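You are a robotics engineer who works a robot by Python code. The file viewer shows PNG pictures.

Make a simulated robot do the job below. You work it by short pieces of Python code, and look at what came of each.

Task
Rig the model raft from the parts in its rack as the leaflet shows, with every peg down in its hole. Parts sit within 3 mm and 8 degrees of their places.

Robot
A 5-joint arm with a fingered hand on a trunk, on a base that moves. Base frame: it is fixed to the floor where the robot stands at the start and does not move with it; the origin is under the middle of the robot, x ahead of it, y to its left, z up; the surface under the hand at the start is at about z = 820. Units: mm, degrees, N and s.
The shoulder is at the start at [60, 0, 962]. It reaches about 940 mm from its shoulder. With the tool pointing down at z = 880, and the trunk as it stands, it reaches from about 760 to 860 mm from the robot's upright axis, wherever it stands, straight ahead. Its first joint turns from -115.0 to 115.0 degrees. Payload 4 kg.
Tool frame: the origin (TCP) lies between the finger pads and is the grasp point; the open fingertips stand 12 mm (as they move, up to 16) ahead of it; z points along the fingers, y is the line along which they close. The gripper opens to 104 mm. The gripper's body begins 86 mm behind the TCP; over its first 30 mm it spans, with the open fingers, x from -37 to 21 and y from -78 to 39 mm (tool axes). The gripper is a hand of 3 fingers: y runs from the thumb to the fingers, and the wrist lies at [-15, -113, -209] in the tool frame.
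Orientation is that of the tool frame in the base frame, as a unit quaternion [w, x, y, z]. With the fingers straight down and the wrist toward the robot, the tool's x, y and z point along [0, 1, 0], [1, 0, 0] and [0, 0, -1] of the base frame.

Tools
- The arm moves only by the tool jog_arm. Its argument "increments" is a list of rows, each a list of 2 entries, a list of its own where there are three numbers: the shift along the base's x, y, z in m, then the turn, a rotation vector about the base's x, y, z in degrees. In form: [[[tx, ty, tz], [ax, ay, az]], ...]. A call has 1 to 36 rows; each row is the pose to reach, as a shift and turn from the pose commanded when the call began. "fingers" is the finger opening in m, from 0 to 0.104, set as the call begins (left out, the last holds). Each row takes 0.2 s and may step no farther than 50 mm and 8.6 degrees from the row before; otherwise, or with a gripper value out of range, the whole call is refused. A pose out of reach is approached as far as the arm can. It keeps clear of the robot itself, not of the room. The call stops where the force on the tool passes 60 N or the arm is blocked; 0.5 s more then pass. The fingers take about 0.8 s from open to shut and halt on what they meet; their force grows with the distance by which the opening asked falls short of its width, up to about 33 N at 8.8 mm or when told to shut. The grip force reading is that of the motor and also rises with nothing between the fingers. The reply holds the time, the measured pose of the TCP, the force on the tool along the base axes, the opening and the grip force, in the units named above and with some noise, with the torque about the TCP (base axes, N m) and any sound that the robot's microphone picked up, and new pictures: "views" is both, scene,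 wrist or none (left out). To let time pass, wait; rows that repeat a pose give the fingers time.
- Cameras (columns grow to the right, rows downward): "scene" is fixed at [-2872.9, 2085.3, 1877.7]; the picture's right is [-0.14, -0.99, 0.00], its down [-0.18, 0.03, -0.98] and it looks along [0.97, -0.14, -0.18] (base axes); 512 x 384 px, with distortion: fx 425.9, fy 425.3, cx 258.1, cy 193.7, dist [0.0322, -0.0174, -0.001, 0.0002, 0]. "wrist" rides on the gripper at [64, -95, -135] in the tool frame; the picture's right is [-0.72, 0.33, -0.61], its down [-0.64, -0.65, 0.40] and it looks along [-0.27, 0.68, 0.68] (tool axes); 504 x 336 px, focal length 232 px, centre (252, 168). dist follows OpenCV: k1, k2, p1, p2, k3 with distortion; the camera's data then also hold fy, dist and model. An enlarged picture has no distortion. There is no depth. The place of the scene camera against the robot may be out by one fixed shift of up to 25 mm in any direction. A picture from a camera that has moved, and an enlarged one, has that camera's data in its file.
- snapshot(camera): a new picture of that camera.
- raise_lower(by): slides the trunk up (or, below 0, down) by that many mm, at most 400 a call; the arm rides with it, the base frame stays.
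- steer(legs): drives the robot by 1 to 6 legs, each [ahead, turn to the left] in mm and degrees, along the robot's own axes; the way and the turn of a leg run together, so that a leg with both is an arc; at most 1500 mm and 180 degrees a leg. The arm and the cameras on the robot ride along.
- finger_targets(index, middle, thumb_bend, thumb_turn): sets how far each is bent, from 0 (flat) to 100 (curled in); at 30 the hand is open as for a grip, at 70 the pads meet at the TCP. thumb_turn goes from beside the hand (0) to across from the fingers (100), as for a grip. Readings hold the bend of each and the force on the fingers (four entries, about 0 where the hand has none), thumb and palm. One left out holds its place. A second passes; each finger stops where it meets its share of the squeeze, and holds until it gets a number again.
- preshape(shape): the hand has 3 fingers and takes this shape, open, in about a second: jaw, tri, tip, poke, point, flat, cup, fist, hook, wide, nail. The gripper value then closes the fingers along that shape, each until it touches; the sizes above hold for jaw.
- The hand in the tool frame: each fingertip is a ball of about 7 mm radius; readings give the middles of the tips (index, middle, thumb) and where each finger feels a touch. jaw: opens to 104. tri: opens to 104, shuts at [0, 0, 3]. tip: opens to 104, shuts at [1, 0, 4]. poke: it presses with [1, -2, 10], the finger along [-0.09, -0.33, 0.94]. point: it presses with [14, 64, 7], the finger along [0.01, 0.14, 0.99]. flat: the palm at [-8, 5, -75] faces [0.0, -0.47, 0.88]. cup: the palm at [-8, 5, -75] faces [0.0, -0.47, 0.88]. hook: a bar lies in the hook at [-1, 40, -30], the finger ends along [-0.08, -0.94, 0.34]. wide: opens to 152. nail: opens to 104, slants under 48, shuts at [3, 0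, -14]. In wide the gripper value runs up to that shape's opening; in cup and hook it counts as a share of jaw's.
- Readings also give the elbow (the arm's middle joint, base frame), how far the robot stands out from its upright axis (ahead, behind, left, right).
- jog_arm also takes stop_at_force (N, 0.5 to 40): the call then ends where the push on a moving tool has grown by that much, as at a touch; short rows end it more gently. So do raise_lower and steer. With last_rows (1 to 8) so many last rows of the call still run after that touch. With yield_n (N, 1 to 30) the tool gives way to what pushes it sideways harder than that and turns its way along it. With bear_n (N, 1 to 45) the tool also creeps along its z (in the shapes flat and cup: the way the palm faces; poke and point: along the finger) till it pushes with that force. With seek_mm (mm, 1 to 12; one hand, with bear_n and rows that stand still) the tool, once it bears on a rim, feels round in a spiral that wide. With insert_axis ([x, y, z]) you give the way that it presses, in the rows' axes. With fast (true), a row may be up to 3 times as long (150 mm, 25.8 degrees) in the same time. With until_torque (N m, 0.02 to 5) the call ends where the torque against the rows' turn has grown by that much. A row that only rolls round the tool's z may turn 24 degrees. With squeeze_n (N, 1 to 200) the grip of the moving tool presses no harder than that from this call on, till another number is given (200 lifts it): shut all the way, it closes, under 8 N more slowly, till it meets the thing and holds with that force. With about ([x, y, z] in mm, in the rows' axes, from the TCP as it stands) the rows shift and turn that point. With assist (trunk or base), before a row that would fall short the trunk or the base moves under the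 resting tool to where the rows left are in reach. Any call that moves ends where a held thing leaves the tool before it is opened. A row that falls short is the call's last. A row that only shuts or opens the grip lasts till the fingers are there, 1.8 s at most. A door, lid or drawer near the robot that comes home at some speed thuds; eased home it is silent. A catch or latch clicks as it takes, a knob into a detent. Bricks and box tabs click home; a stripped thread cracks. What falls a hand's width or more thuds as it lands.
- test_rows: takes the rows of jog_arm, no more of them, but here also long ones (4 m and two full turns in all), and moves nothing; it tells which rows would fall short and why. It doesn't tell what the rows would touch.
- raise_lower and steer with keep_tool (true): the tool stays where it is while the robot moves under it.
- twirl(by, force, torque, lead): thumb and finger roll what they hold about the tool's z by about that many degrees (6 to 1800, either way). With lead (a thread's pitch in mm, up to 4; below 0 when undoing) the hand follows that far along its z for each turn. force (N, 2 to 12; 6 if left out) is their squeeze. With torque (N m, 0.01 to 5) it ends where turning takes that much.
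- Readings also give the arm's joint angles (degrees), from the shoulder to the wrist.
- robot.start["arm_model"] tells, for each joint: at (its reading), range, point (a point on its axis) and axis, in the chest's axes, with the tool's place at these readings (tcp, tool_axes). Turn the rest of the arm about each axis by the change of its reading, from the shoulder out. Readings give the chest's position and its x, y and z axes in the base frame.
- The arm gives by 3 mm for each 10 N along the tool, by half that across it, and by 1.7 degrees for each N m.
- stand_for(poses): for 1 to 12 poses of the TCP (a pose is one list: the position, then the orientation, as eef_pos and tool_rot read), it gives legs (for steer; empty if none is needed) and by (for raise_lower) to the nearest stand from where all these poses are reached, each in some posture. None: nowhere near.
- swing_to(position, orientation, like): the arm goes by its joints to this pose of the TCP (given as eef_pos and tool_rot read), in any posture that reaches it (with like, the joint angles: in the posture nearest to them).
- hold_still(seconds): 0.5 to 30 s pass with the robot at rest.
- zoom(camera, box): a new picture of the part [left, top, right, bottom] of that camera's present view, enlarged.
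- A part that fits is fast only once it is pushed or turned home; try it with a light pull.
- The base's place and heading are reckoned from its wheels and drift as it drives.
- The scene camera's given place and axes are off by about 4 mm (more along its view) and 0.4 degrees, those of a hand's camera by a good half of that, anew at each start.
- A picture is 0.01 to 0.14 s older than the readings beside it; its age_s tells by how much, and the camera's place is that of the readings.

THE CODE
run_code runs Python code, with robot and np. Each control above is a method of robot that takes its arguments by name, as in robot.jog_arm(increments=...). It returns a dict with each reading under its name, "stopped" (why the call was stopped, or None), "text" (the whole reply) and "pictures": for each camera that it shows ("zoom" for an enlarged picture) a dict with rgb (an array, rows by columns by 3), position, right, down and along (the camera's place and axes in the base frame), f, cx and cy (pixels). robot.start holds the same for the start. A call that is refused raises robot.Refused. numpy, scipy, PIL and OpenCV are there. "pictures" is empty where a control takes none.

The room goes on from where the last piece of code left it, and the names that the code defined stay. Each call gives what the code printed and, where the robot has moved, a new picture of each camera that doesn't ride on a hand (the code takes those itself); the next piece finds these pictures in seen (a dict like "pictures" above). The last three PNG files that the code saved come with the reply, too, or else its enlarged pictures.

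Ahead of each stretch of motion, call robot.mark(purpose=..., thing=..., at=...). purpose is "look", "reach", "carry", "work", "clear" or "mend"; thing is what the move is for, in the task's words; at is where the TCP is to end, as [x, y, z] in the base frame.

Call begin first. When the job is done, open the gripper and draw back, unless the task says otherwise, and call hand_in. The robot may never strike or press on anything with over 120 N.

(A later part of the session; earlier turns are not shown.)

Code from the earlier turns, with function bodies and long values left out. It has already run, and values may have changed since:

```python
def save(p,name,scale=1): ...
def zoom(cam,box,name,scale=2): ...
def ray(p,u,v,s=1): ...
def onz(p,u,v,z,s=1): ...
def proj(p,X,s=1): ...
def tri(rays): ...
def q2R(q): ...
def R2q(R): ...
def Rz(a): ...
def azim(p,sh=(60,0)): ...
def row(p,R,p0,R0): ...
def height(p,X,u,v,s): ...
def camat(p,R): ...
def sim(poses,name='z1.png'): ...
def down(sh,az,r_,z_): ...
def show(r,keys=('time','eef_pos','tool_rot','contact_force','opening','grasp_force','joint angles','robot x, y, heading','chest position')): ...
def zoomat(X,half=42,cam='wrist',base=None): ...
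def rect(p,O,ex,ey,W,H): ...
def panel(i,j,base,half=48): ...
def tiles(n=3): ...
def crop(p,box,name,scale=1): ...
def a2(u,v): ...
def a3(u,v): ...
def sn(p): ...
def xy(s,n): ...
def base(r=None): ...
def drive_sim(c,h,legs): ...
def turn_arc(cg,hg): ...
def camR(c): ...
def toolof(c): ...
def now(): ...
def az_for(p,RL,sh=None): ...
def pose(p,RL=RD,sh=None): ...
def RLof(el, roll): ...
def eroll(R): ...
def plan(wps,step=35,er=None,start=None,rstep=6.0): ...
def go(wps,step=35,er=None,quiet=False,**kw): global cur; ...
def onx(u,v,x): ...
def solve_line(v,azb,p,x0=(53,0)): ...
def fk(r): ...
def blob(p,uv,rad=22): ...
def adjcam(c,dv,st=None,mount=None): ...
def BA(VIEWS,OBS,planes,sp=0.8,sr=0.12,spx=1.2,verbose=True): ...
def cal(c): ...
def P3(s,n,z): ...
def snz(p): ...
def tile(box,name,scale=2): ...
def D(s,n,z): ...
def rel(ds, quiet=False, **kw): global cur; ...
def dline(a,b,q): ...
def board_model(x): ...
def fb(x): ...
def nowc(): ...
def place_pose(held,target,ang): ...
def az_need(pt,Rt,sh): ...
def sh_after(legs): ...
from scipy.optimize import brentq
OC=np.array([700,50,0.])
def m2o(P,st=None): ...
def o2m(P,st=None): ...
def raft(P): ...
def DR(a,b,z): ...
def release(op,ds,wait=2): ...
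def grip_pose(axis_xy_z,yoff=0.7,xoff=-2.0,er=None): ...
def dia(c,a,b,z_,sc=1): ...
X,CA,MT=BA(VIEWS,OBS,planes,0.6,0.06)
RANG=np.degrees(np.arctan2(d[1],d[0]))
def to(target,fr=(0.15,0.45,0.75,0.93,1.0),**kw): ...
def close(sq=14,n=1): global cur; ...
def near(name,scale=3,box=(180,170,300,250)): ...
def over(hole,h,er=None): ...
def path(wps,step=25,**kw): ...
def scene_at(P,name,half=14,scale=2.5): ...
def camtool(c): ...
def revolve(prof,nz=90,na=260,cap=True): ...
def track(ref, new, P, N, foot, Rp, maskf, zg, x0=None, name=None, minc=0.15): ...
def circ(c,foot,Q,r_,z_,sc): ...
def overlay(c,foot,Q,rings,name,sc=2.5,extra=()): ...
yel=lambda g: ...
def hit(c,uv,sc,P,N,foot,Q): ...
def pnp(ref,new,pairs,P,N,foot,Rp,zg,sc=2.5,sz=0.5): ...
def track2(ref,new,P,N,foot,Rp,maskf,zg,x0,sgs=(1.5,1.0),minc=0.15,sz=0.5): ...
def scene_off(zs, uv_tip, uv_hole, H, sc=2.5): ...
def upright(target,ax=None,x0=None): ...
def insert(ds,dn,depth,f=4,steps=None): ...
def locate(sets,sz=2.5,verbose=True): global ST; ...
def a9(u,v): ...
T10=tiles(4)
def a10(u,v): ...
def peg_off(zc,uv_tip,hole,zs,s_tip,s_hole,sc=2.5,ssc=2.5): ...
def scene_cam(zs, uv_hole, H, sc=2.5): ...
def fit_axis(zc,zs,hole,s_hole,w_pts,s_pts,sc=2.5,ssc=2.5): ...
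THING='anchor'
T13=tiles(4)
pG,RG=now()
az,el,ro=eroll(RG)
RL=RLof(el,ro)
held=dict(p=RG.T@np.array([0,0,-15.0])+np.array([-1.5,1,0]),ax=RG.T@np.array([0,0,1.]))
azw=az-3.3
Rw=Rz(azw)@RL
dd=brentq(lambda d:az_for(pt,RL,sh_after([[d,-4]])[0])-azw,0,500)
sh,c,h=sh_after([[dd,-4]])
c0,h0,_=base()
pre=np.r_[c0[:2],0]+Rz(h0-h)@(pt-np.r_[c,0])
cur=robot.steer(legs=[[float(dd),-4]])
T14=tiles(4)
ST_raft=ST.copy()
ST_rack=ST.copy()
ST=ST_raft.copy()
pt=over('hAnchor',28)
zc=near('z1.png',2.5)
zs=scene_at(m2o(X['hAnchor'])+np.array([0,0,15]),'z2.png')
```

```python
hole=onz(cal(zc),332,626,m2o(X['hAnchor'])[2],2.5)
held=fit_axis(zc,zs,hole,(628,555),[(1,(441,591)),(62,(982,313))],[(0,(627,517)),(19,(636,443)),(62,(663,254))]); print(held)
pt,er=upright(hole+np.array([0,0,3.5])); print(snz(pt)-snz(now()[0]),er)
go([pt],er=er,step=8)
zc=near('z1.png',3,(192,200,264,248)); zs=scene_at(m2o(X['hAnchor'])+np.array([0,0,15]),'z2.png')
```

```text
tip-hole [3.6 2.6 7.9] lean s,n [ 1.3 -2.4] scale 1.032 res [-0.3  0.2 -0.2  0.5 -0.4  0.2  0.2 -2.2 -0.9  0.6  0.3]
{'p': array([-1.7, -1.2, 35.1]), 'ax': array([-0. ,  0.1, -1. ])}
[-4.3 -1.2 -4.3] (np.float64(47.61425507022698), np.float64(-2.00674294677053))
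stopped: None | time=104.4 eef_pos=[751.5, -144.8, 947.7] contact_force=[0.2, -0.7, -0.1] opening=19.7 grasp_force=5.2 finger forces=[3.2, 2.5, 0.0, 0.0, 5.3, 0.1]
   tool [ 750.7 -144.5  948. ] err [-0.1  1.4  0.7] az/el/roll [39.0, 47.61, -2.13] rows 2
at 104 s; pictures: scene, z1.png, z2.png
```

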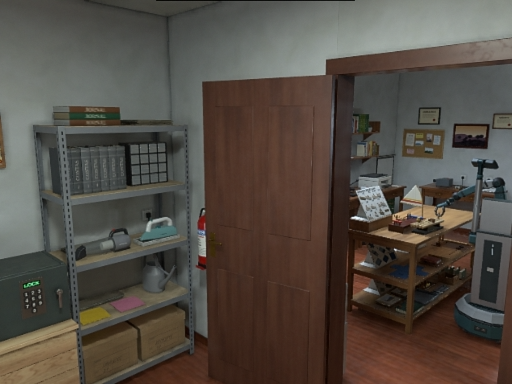

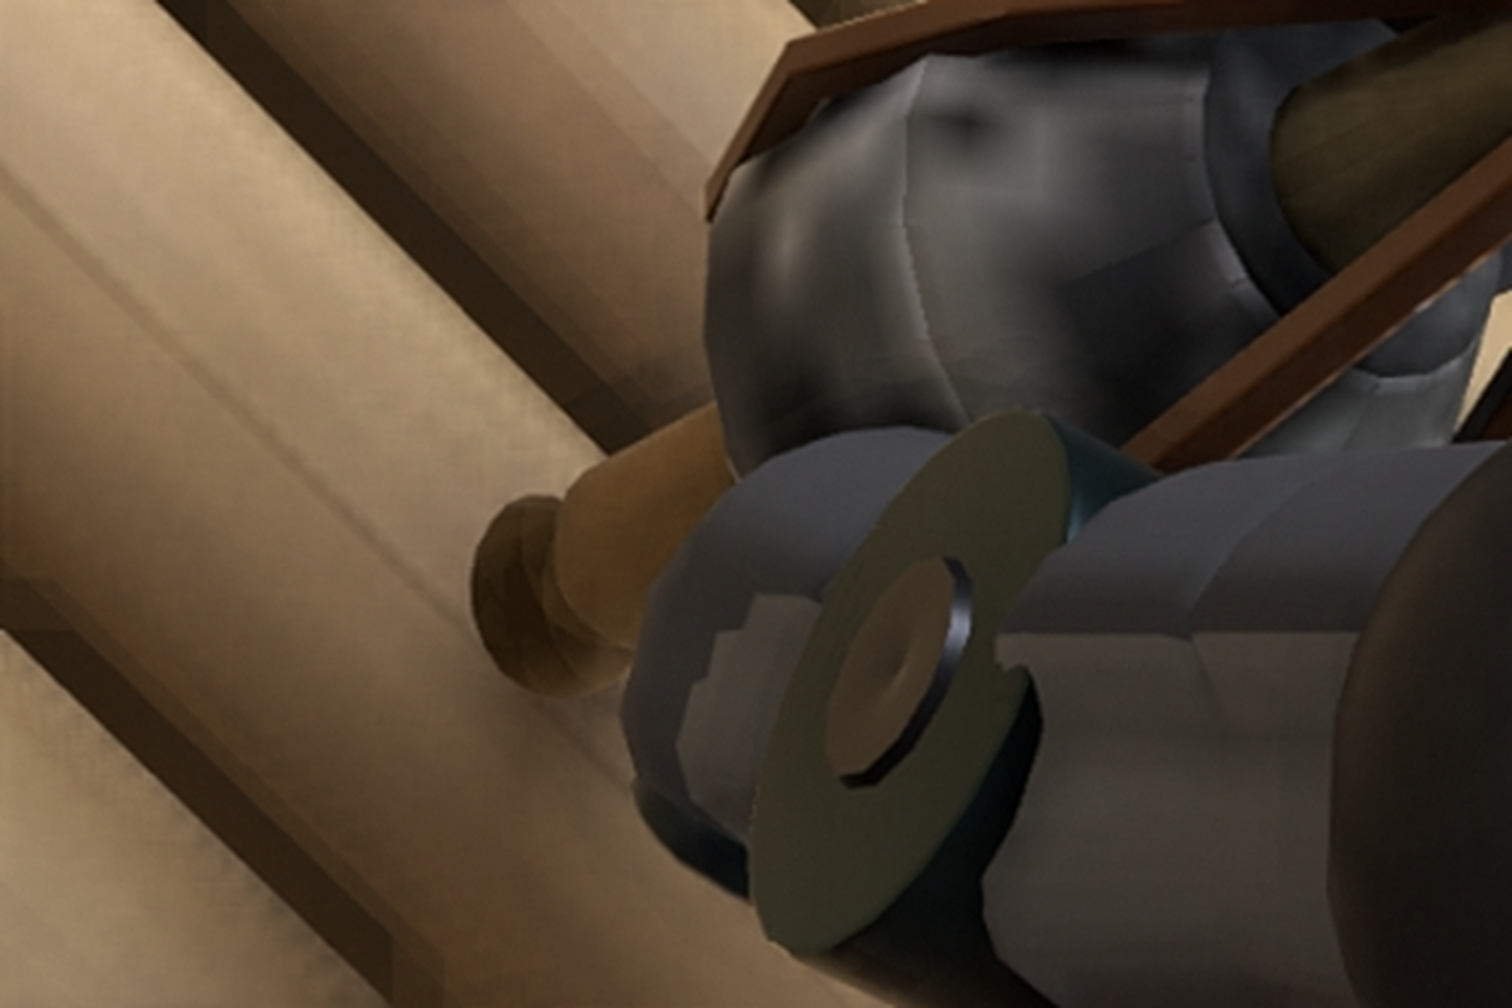

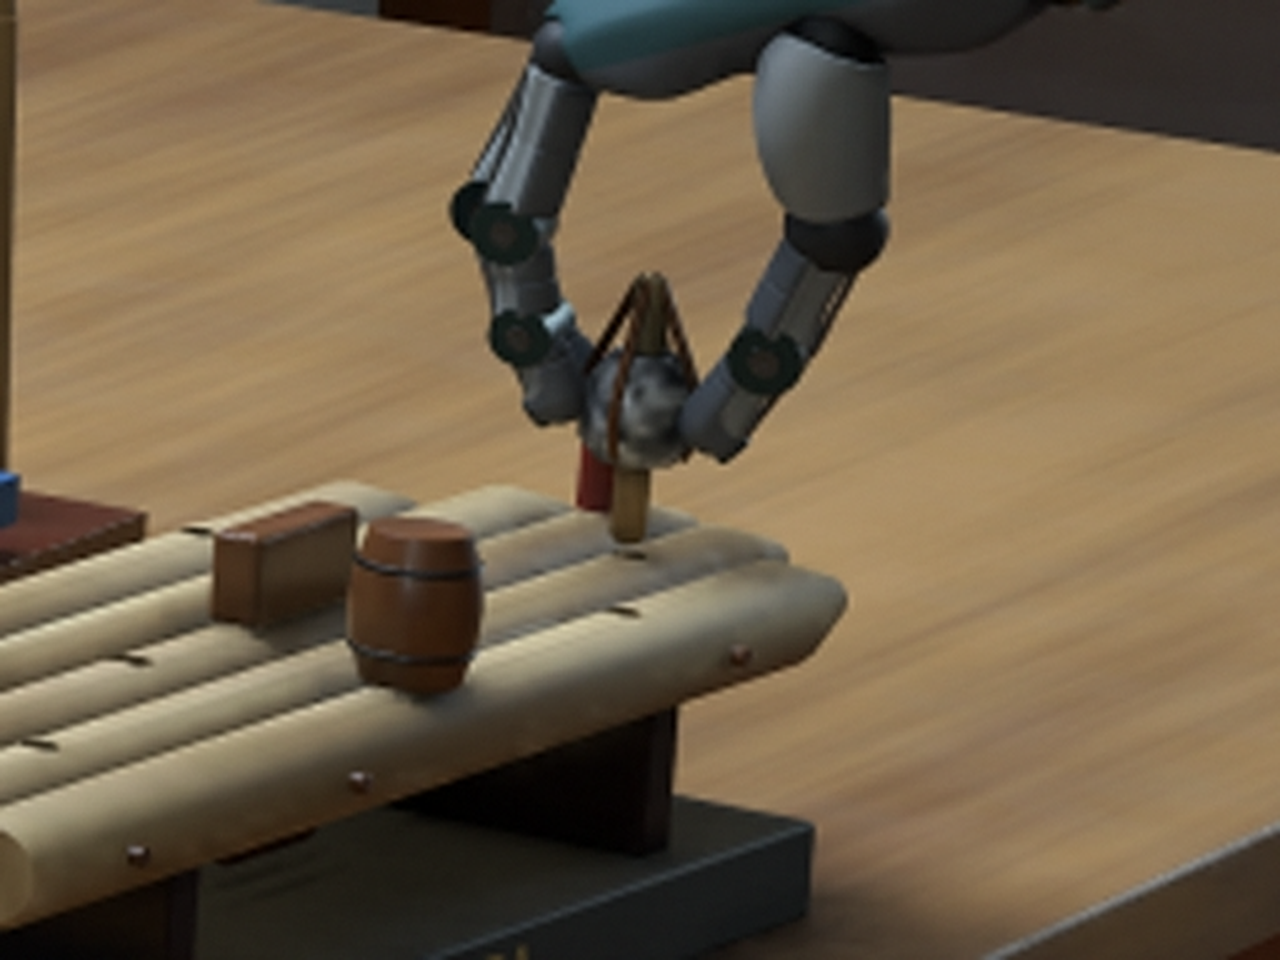

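```python
hole=onz(cal(zc),555,595,now()[0][2]-35.1-3.8,3)
peg_off(zc,(632,553),hole,zs,(628,539),(628,555),3)
e=snz(onz(cal(zc),632,553,hole[2]+4.8,3))-snz(hole); print(e)
assert np.abs(e[:2]).max()<1.2
insert(-e[0],-e[1],23.5,f=3,steps=[1,3,5,8,12,16,19.5,22,23.5])
zc=near('z1.png',2); zs=scene_at(m2o(X['hAnchor'])+np.array([0,0,15]),'z2.png')
```

```text
tip-hole [0.9 1.9 2.9] predicts scene -1.46
tip-hole [0.5 1.2 3.9] predicts scene -0.93
tip-hole [0.1 0.5 4.9] predicts scene -0.4
scene (-0.28, 3.87, [0.38, -0.93])
[0.2 0.5 4.8]
stopped: None | time=106.5 contact_force=[-0.4, -0.3, 1.5] opening=19.7 grasp_force=6.0 finger forces=[3.1, 2.7, 0.1, 0.0, 5.9, 0.0]
   tool snz [631.1  77.8 925.1] moved [  0.5  -0.7 -22.9] az/el/roll [38.99, 47.58, -2.04]
at 106 s; pictures: scene, z1.png, z2.png
```

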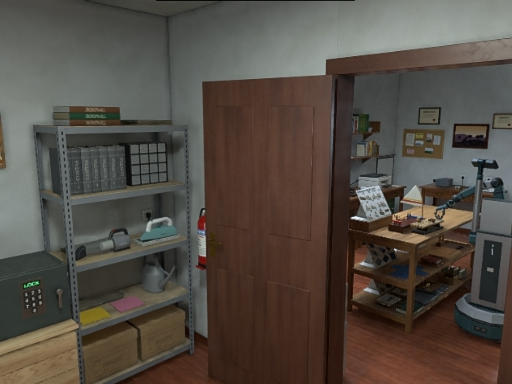

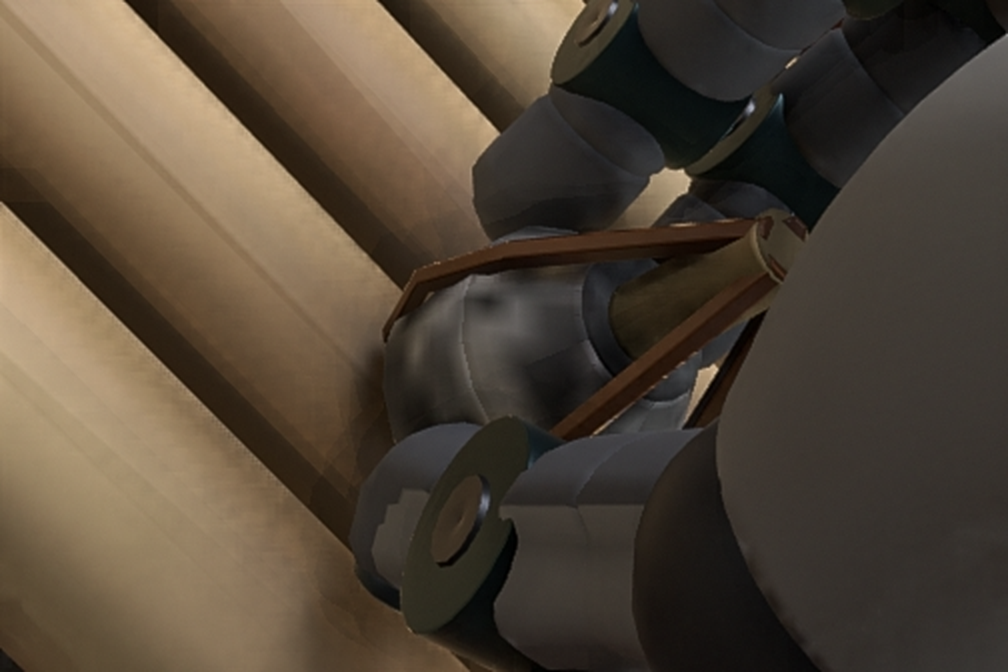

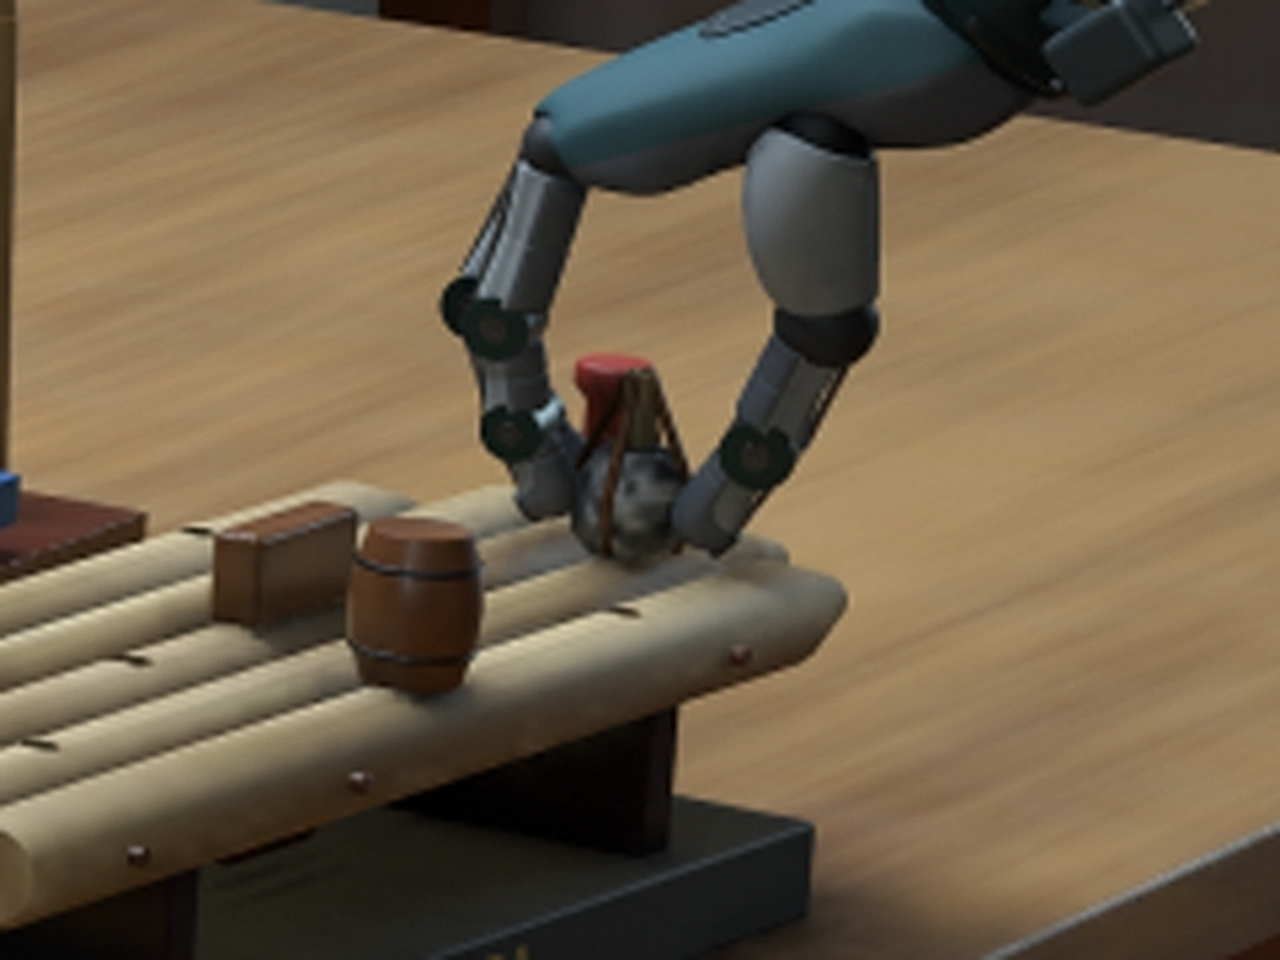

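```python
release(0.040,[D(0,0,8),D(0,0,25),D(-2,3,50),D(-4,10,70)])
THING='red bench'; ST=ST_rack.copy(); ST[3]=0
BC=(X['bench1']+X['bench2']+X['bench3']+X['bench4'])/4; d=X['bench1']+X['bench2']-X['bench3']-X['bench4']; BANG=np.degrees(np.arctan2(d[1],d[0])); print(snz(BC),BANG,np.linalg.norm(d)/2)
ERB=(52.3,0); RL=RLof(*ERB); azw=BANG+ST[2]; pg=m2o(BC)-np.array([0,0,5.3])-Rz(azw)@RL@np.array([-2,0,3.2])
dd=brentq(lambda d:az_for(pg,RL,sh_after([[d,0]])[0])-azw,-600,0); print(dd,sn(sh_after([[dd,0]])[0]))
robot.mark(purpose='reach',thing=THING,at=[float(x) for x in pg])
cur=robot.steer(legs=[[float(dd),0]]); show(cur); print(az_for(pg,RL)-azw)
go([P3(240,190,992),pg+D(0,0,40)],er=ERB,fingers=0.1)
T15=tiles(4); crop(T15,(0,100,1600,1344),'z1.png',1)
```

```text
stopped: None | time=108.9 contact_force=[0.1, 0.2, 0.5] opening=38.2 grasp_force=0.0 finger forces=[0.0, 0.1, 0.0, 0.0, 0.0, 0.0]
   tool snz [627.7  87.7 994. ] moved [-3.3  9.9 68.8] az/el/roll [39.24, 47.71, -2.18]
[238.6 301.  926.6] 36.22774072208967 82.49535018048117
-405.3919605732806 [ 265.8 -448.1]
stopped: None | time=111.6 eef_pos=[501.3, 180.2, 993.2] tool_rot=[0.03, 0.415, 0.908, 0.038] contact_force=[0.7, 0.0, -0.1] opening=38.2 grasp_force=0.1 joint angles=[-91.1, 2.1, 0.0, 111.6, 0.0, 23.9, -1.9] robot x, y, heading=[70.0, -113.5, -51.5] chest position=[68.7, -113.4, 962.6]
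-0.24292290231102953
stopped: None | time=114.1 eef_pos=[700.0, 289.3, 964.0] contact_force=[0.1, 1.0, 0.3] opening=98.3 grasp_force=0.1 finger forces=[0.1, 0.1, 0.0, 0.0, 0.1, 0.0]
   tool [700.1 287.7 964.4] err [ 0.7 -0.2 -0.1] az/el/roll [35.77, 52.4, -0.34] rows 10
at 114 s; pictures: scene, z1.png
```

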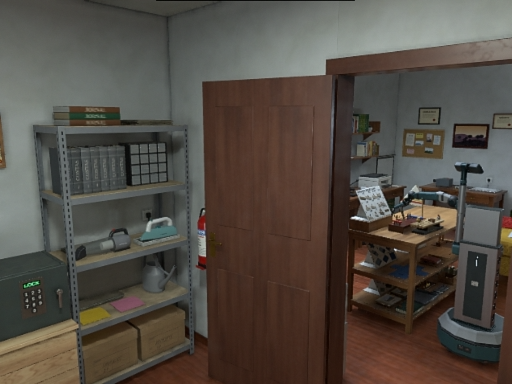

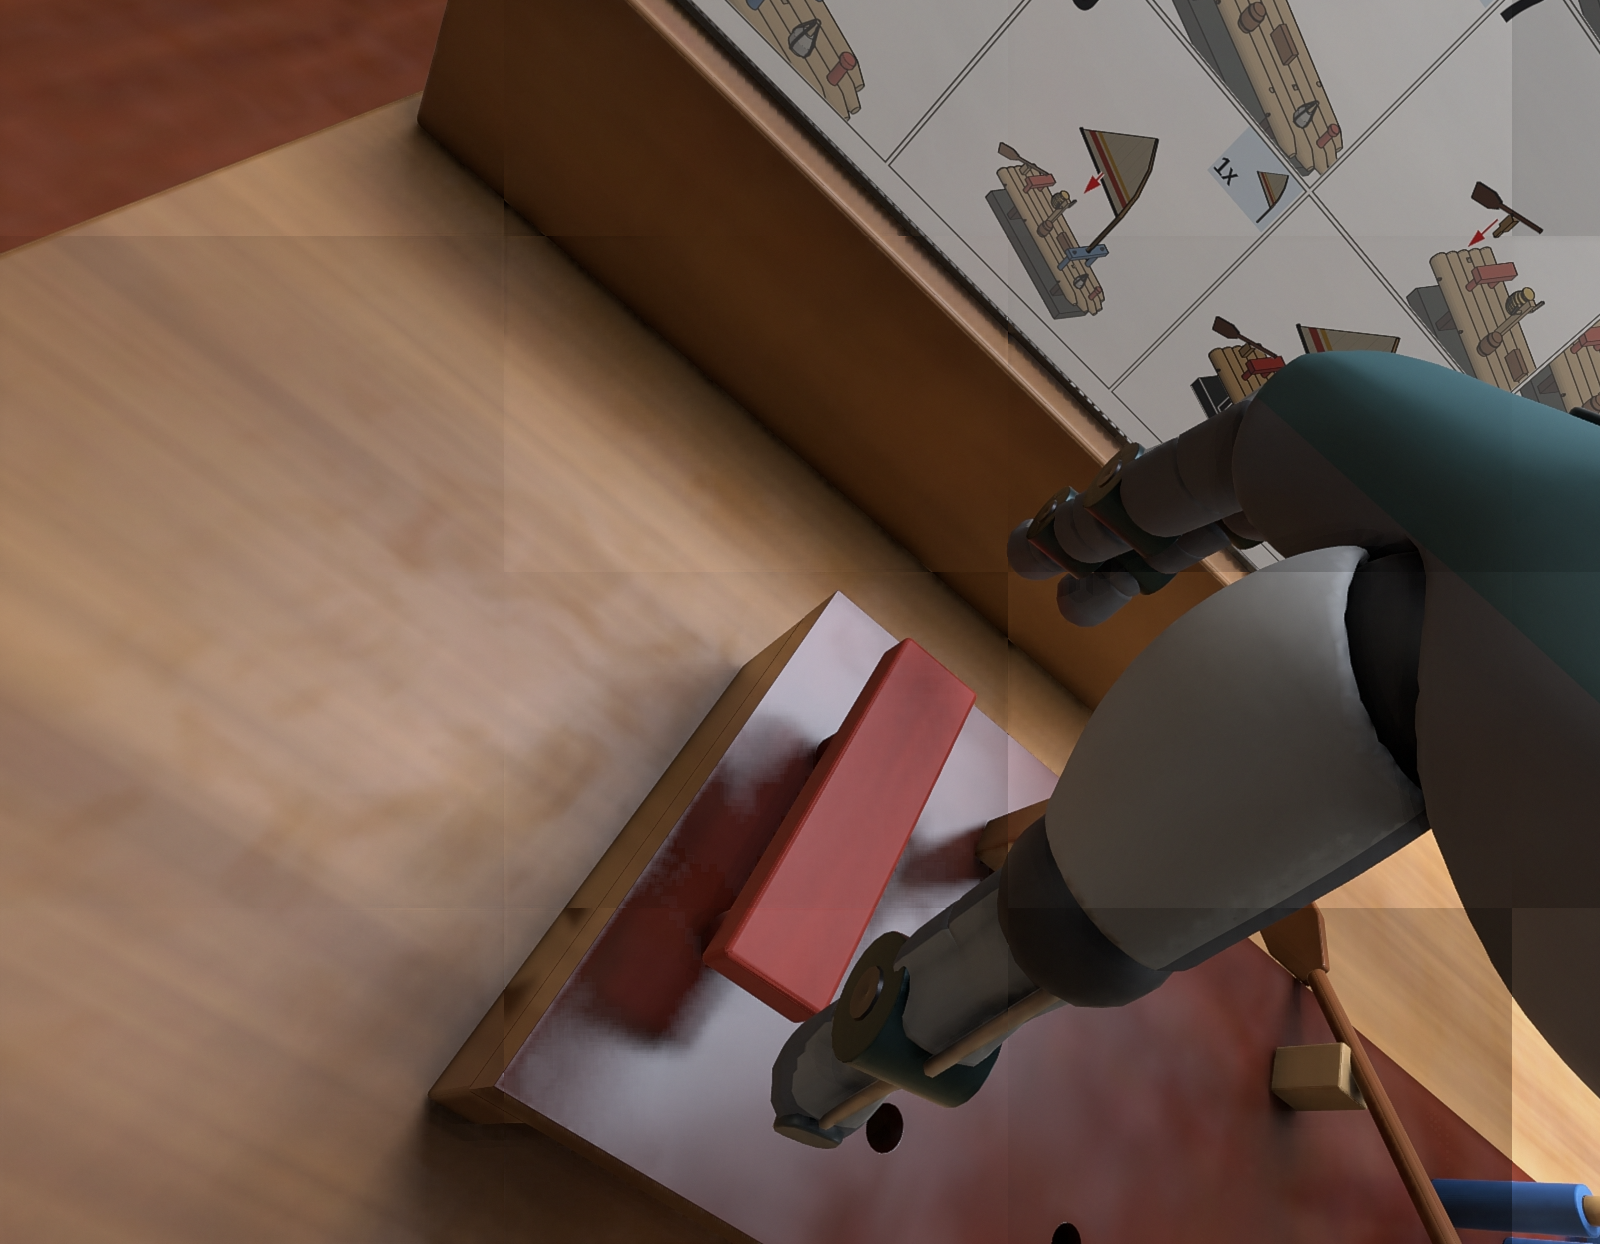

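```python
ST_old=ST_rack.copy()
locate([(T15,{k:a10(*v) for k,v in dict(bench1=(908,638),bench2=(976,694),bench3=(823,1012),bench4=(722,951),rackFL=(838,590),rackNL=(497,1087)).items()},1)]); ST_rack=ST.copy()
X['rAnchor']=o2m(onz(cal(T15),*a10(884.5,1127),m2o(X['rs1'])[2])); print(snz(X['rAnchor']))
def chain(old,new,other):
    # carry a change of the rack's transform over to the raft's (or the other way round)
    P=m2o(o2m(m2o(OC,other),old),new); return np.array([P[0]-OC[0],P[1]-OC[1],other[2]+new[2]-old[2],new[3]])
ST_raft=chain(ST_old,ST_rack,ST_raft); print(ST_raft)
p,R=now(); pg=m2o(BC)-np.array([0,0,5.3])-R@np.array([-2,0,3.2]); print(snz(pg)-snz(p),np.degrees(np.arctan2(R[1,1],R[0,1]))-(BANG+ST[2]))
to(pg,fr=(0.15,0.42,0.7,0.9,1.0),stop_at_force=5)
za=near('z1.png',2.5,(160,130,328,290)); print(cur['fingertips'],cur['bend'])
zs=scene_at(m2o(BC),'z2.png')
```

```text
stand [-0.59, -15.46, -0.47, -1.46] {'bench1': [-0.0, -1.3], 'bench2': [-1.0, 0.1], 'bench3': [-0.6, 3.0], 'bench4': [2.5, 1.2], 'rackFL': [0.3, -0.4], 'rackNL': [-0.1, -5.1]}
[293.3 260.5 887.2]
[ 2.  -5.5 -0.6 -1.5]
[ -2.    0.2 -41.3] 0.27744092410075183
stopped: None | time=116.2 contact_force=[0.1, 0.3, 0.3] opening=98.3 grasp_force=0.0 finger forces=[0.0, 0.0, 0.1, 0.0, 0.0, 0.1]
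   tool snz [250.1 293.3 922.6] moved [ -1.8   0.5 -41.8] az/el/roll [35.98, 52.34, -0.15]
[[6.2, 58.0, 2.7], [-11.0, 58.3, 3.5], [0.6, -58.8, 2.1]] [31.0, 31.0, 33.0, 97.0]
at 116 s; pictures: scene, z1.png, z2.png
```

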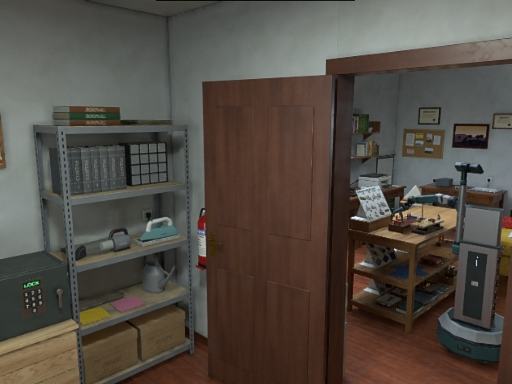

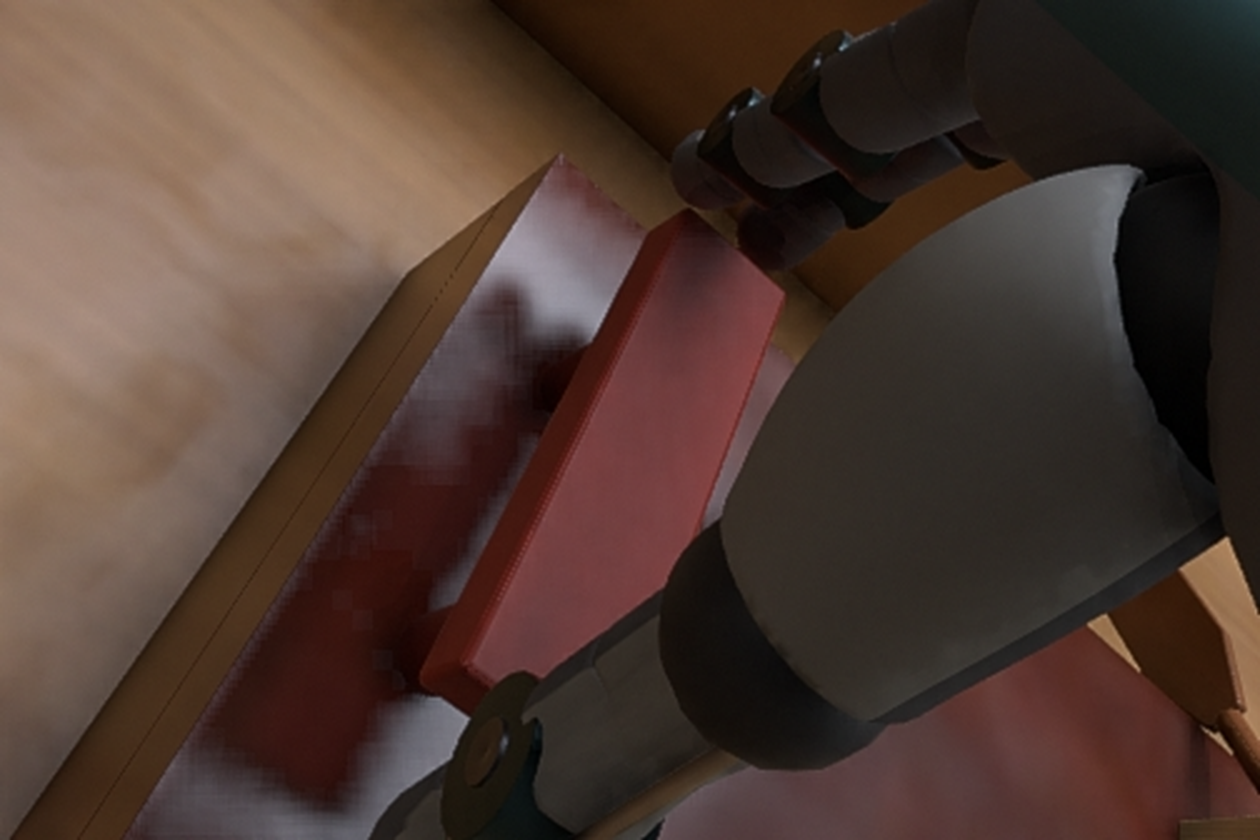

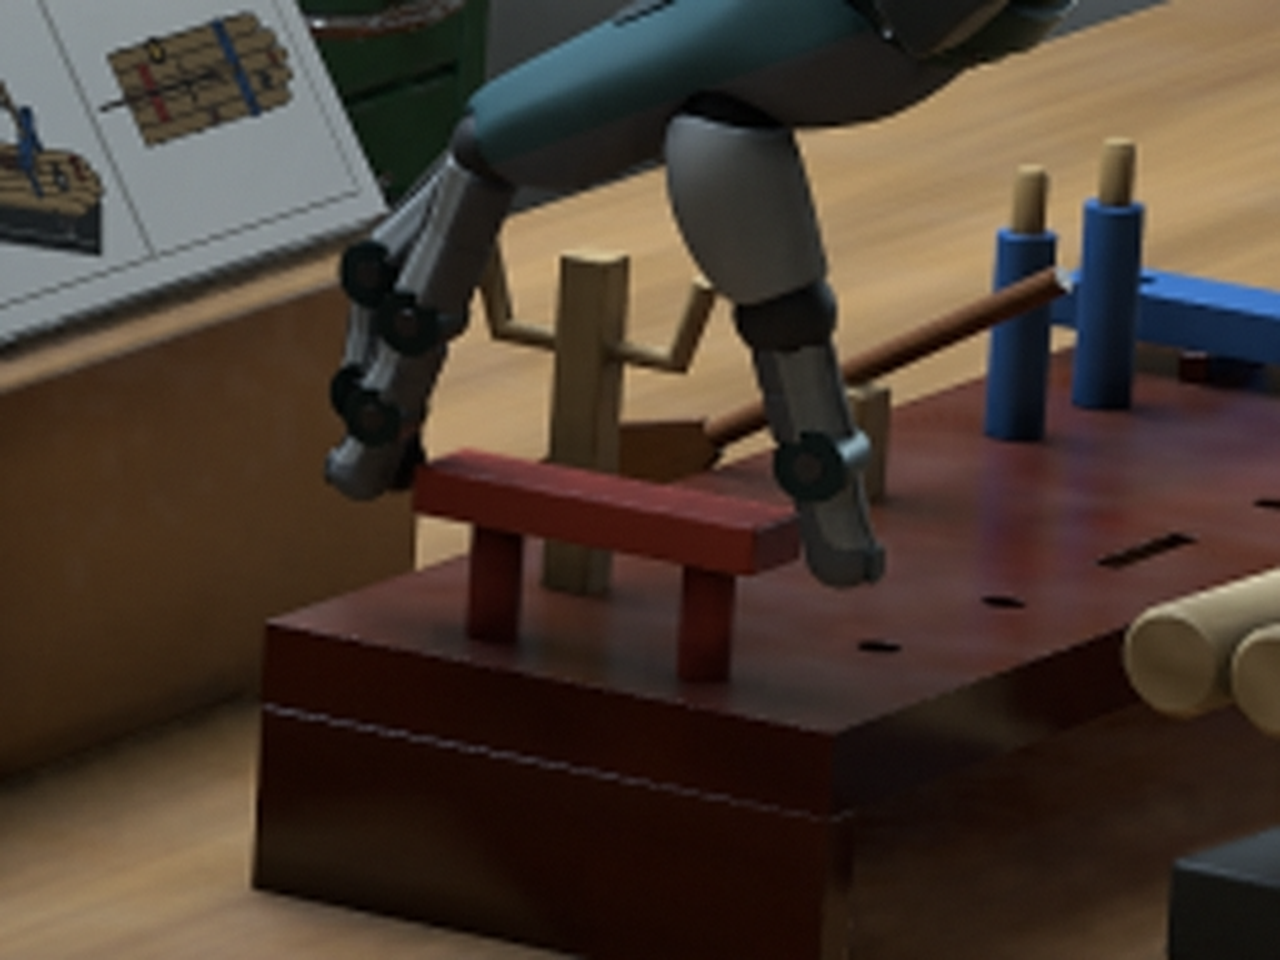

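```python
pa,Ra=toolof(za); print([Ra.T@(onz(cal(za),*uv,m2o(BC)[2],2.5)-pa) for uv in ((690,208),(785,291),(466,665))])
rel([np.zeros(3)],fingers=0.0765,squeeze_n=12); print(cur['fingertips'],cur['bend'],cur.get('touch'))
zb=near('z1.png',2,(160,130,328,290))
robot.mark(purpose='carry',thing=THING,at=[float(x) for x in m2o((X['hBenchA']+X['hBenchB'])/2,ST_raft)+np.array([0,0,37])])
rel([D(0,0,z_) for z_ in (2,5,9)]); print(cur['fingertips'],cur.get('touch'))
zc=near('z2.png',2,(160,130,328,290))
```

```text
[array([ 8.7, 39.9, -2.2]), array([-13.3,  40.4,  -2.1]), array([  9.2, -41.7,  -3.1])]
stopped: None | time=117.3 contact_force=[-0.6, 0.0, -0.1] mean force=[0.13, -0.05, 0.01] opening=85.5 grasp_force=12.0 finger forces=[5.6, 3.5, 0.0, 0.0, 9.4, 0.0]
   tool snz [250.2 293.2 923. ] moved [ 0.  -0.1  0.4] az/el/roll [35.98, 52.34, -0.14]
[[5.7, 45.9, 5.2], [-11.4, 47.2, 3.6], [-0.2, -48.3, 4.9]] [39.0, 39.0, 36.0, 98.0] [[6.1, 42.1, 3.3], [-11.9, 41.8, 4.3], [-0.4, -41.2, 0.7]]
stopped: None | time=118.3 contact_force=[-0.1, 0.5, -1.0] opening=85.1 grasp_force=11.9 finger forces=[5.6, 3.7, 0.0, 0.0, 9.4, 0.1]
   tool snz [249.3 293.1 931.8] moved [-0.9 -0.1  8.8] az/el/roll [36.07, 52.22, -0.11]
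[[5.7, 45.9, 5.2], [-11.4, 47.2, 3.6], [-0.2, -48.3, 4.9]] [[5.7, 42.3, 3.4], [-10.6, 42.4, 3.1], [-0.1, -41.7, 1.0]]
at 118 s; pictures: scene, z1.png, z2.png
```

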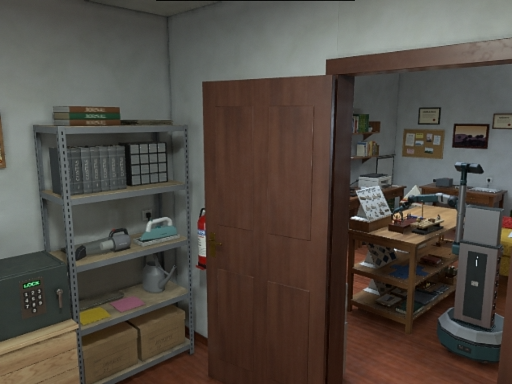

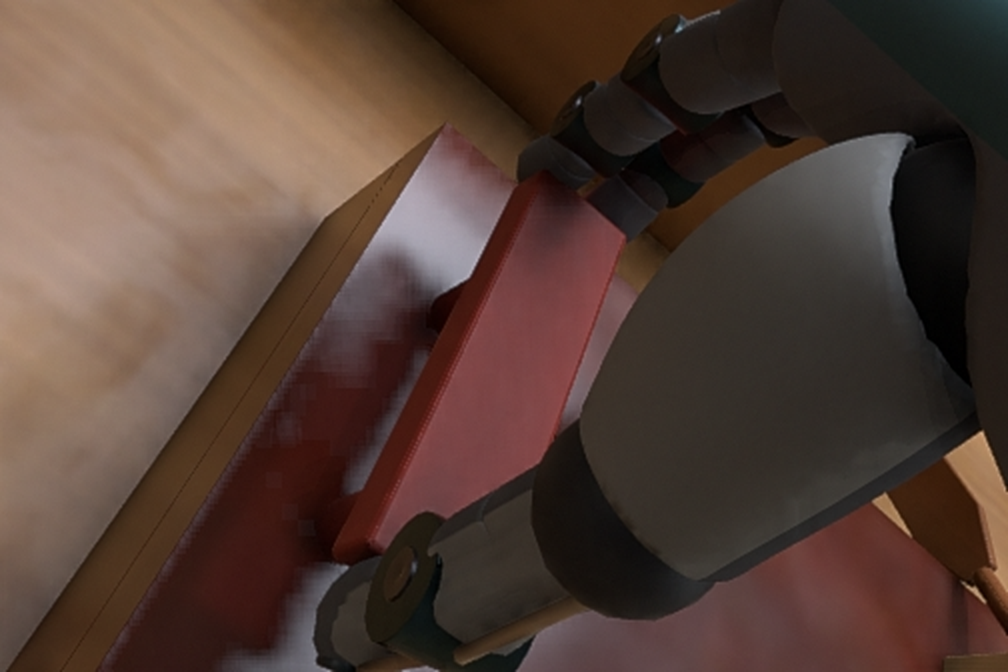

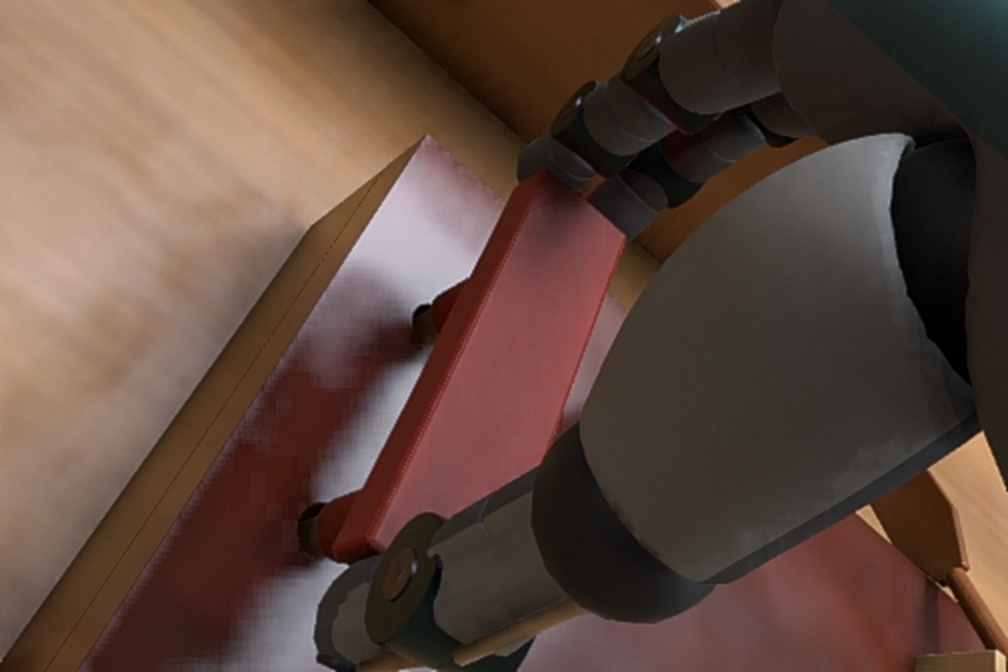

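```python
held=dict(p=np.array([-2.2,-0.7,-2.5+39.4+18.5]),R=Ra.T@Rz(BANG+ST_rack[2]-90))
ST=ST_raft.copy(); ST[3]=0
HB=(X['hBenchA']+X['hBenchB'])/2
pt,Rt=place_pose(held,m2o(HB)+np.array([0,0,12]),RANG+ST[2]); print(snz(pt),eroll(Rt))
def plan_drive(pt,Rt,t=0,lo=-600,hi=600):
    dd=brentq(lambda d:az_need(pt,Rt,sh_after([[d,t]])[0]),lo,hi); sh,c,h=sh_after([[dd,t]]); c0,h0,_=base()
    pre=np.r_[c0[:2],0]+Rz(h0-h)@(pt-np.r_[c,0]); print('drive',dd,'shoulder',sn(sh),'centre',sn(c),'heading',h,'pre',snz(pre)); return float(dd),pre
dd,pre=plan_drive(pt,Rt); pre[2]=985
pG,RG=now()
path([pG+D(0,0,12),pG+D(0,-2,26),pG+D(-8,-50,50),pre],step=30)
cur=robot.steer(legs=[[dd,0]]); show(cur); print(cur['finger forces'],snz(now()[0]))
T16=tiles(4); crop(T16,(0,100,1700,1344),'z3.png',0.9)
```

```text
[362.3 124.7 977.3] (np.float64(32.32028795218484), np.float64(52.34282825736159), -0.14501071872715873)
drive 75.71548999374316 shoulder [ 338.6 -448.1] centre [ 278.7 -450.5] heading -51.561202589519546 pre [286.7 121.7 977.3]
stopped: None | time=120.8 contact_force=[0.3, 0.4, -0.7] opening=85.1 grasp_force=11.8 finger forces=[5.6, 3.6, 0.0, 0.0, 9.3, 0.0]
   tool snz [287.4 121.6 985.1] moved [  38.1 -171.4   53.3] az/el/roll [32.19, 52.25, -0.29]
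stopped: None | time=122.0 eef_pos=[629.6, 97.8, 984.1] tool_rot=[0.003, 0.482, 0.876, 0.005] contact_force=[0.3, 0.2, 0.1] opening=85.1 grasp_force=12.1 joint angles=[-84.0, 13.0, 0.0, 98.0, 0.0, 31.4, -0.1] robot x, y, heading=[117.3, -170.6, -51.6] chest position=[117.3, -174.6, 961.4]
[5.6, 3.6, 0.0, 0.0, 9.2, 0.1] [365.  124.  985.3]
at 122 s; pictures: scene, z3.png
```

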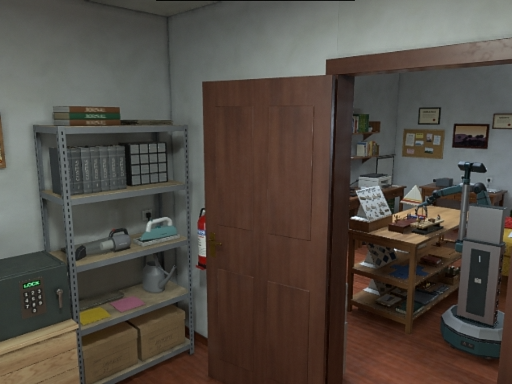

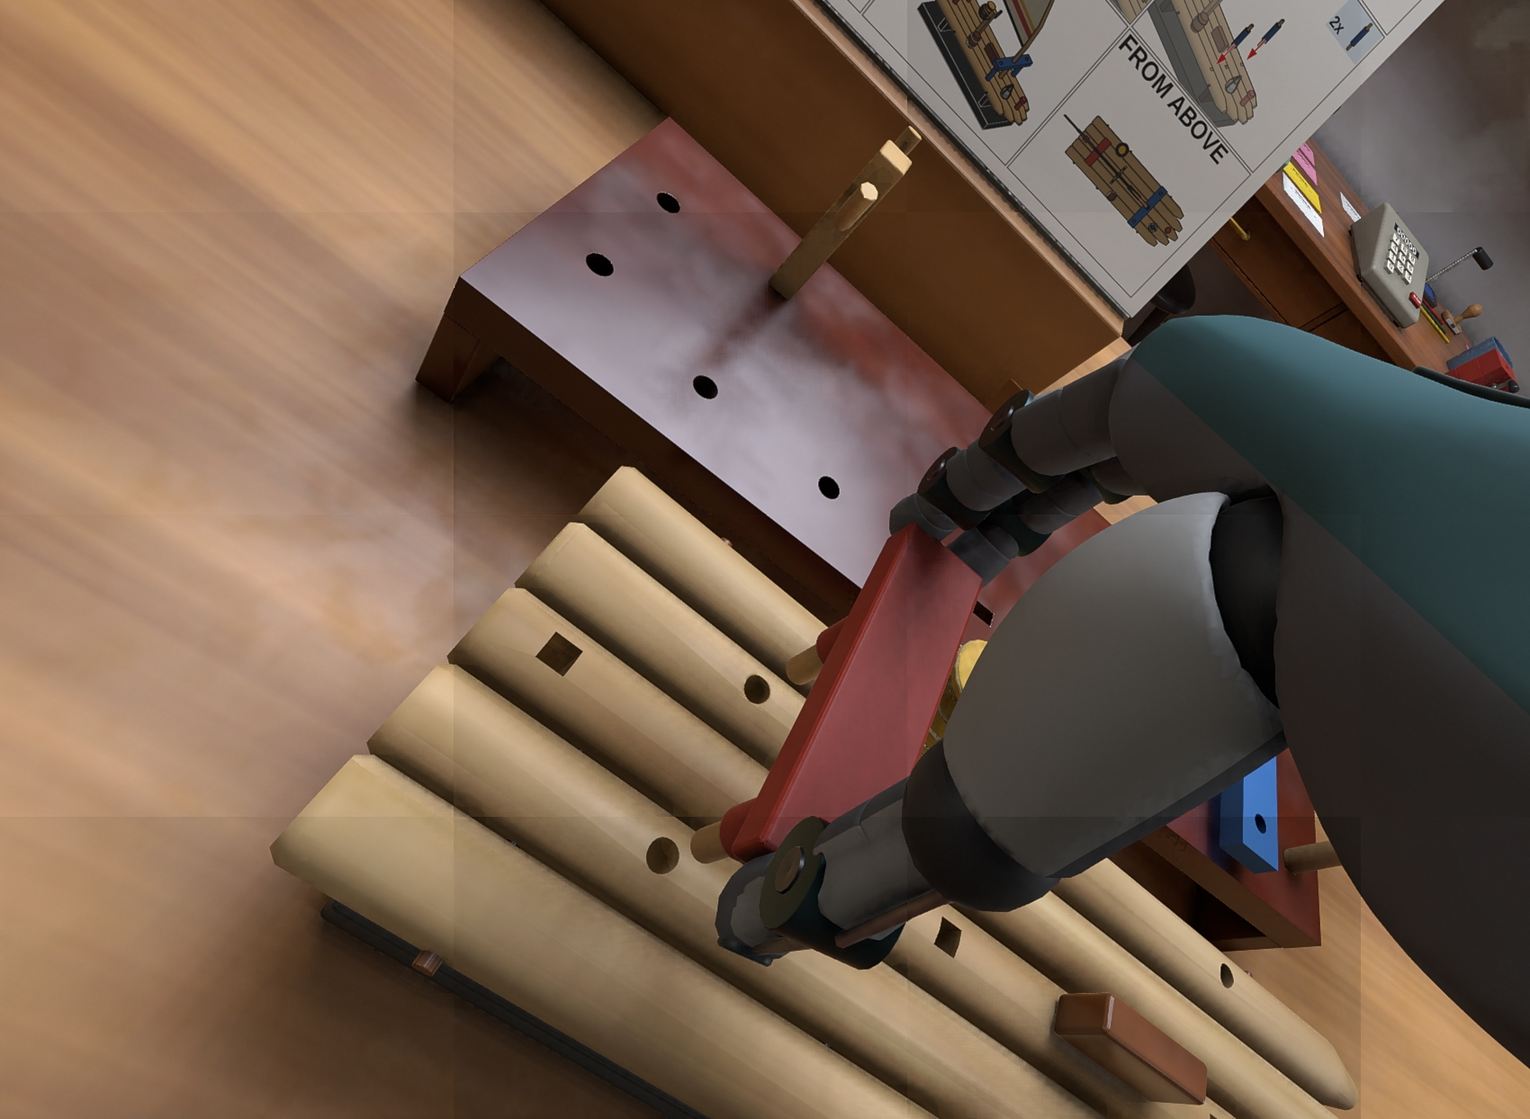

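```python
locate([(T16,{k:a9(*v) for k,v in dict(rAnchor=(705,387),rBasket=(829,487.5),rackFL=(669,117),rackNL=(461,277),crossTop=(896,156),crossN=(869,192),blueN=(1260.5,823.5),rackNR=(1321,944)).items()},1)]); ST_rack=ST.copy()
for k,uv in dict(rBenchA=(668,202.5),rBenchB=(599.5,264.5)).items(): X[k]=o2m(onz(cal(T16),*a9(*uv),m2o(X['rs1'])[2])); print(k,snz(X[k]))
locate([(T16,{k:a9(*v) for k,v in dict(hOar=(559.5,654),hBenchA=(757,689),hBenchB=(662.5,855.5),hCross=(947.5,937),hPostA=(1227,975.5)).items()},1)]); ST_raft=ST.copy()
zc=near('z1.png',3,(150,200,258,272)); zs=scene_at(m2o(HB)+np.array([0,0,20]),'z2.png')
p,R=toolof(zc); print(snz(p+R@held['p'])-snz(m2o(HB)))
```

```text
stand [-0.96, -17.98, -0.52, -1.14] {'rAnchor': [0.2, 0.6], 'rBasket': [-0.6, -0.9], 'rackFL': [0.5, 0.3], 'rackNL': [-0.5, -1.1], 'crossTop': [-0.4, 1.2], 'crossN': [0.0, 0.1], 'blueN': [1.5, 0.3], 'rackNR': [0.2, -0.8]}
rBenchA [238.4 326.9 887.2]
rBenchB [238.4 274.9 887.2]
stand [1.43, -8.5, -0.48, -0.9] {'hOar': [0.1, -0.4], 'hBenchA': [-0.0, 1.2], 'hBenchB': [-0.5, -0.6], 'hCross': [1.1, 0.5], 'hPostA': [-0.3, -0.4]}
[ 0.6  1.6 20.9]
at 122 s; pictures: z1.png, z2.png
```

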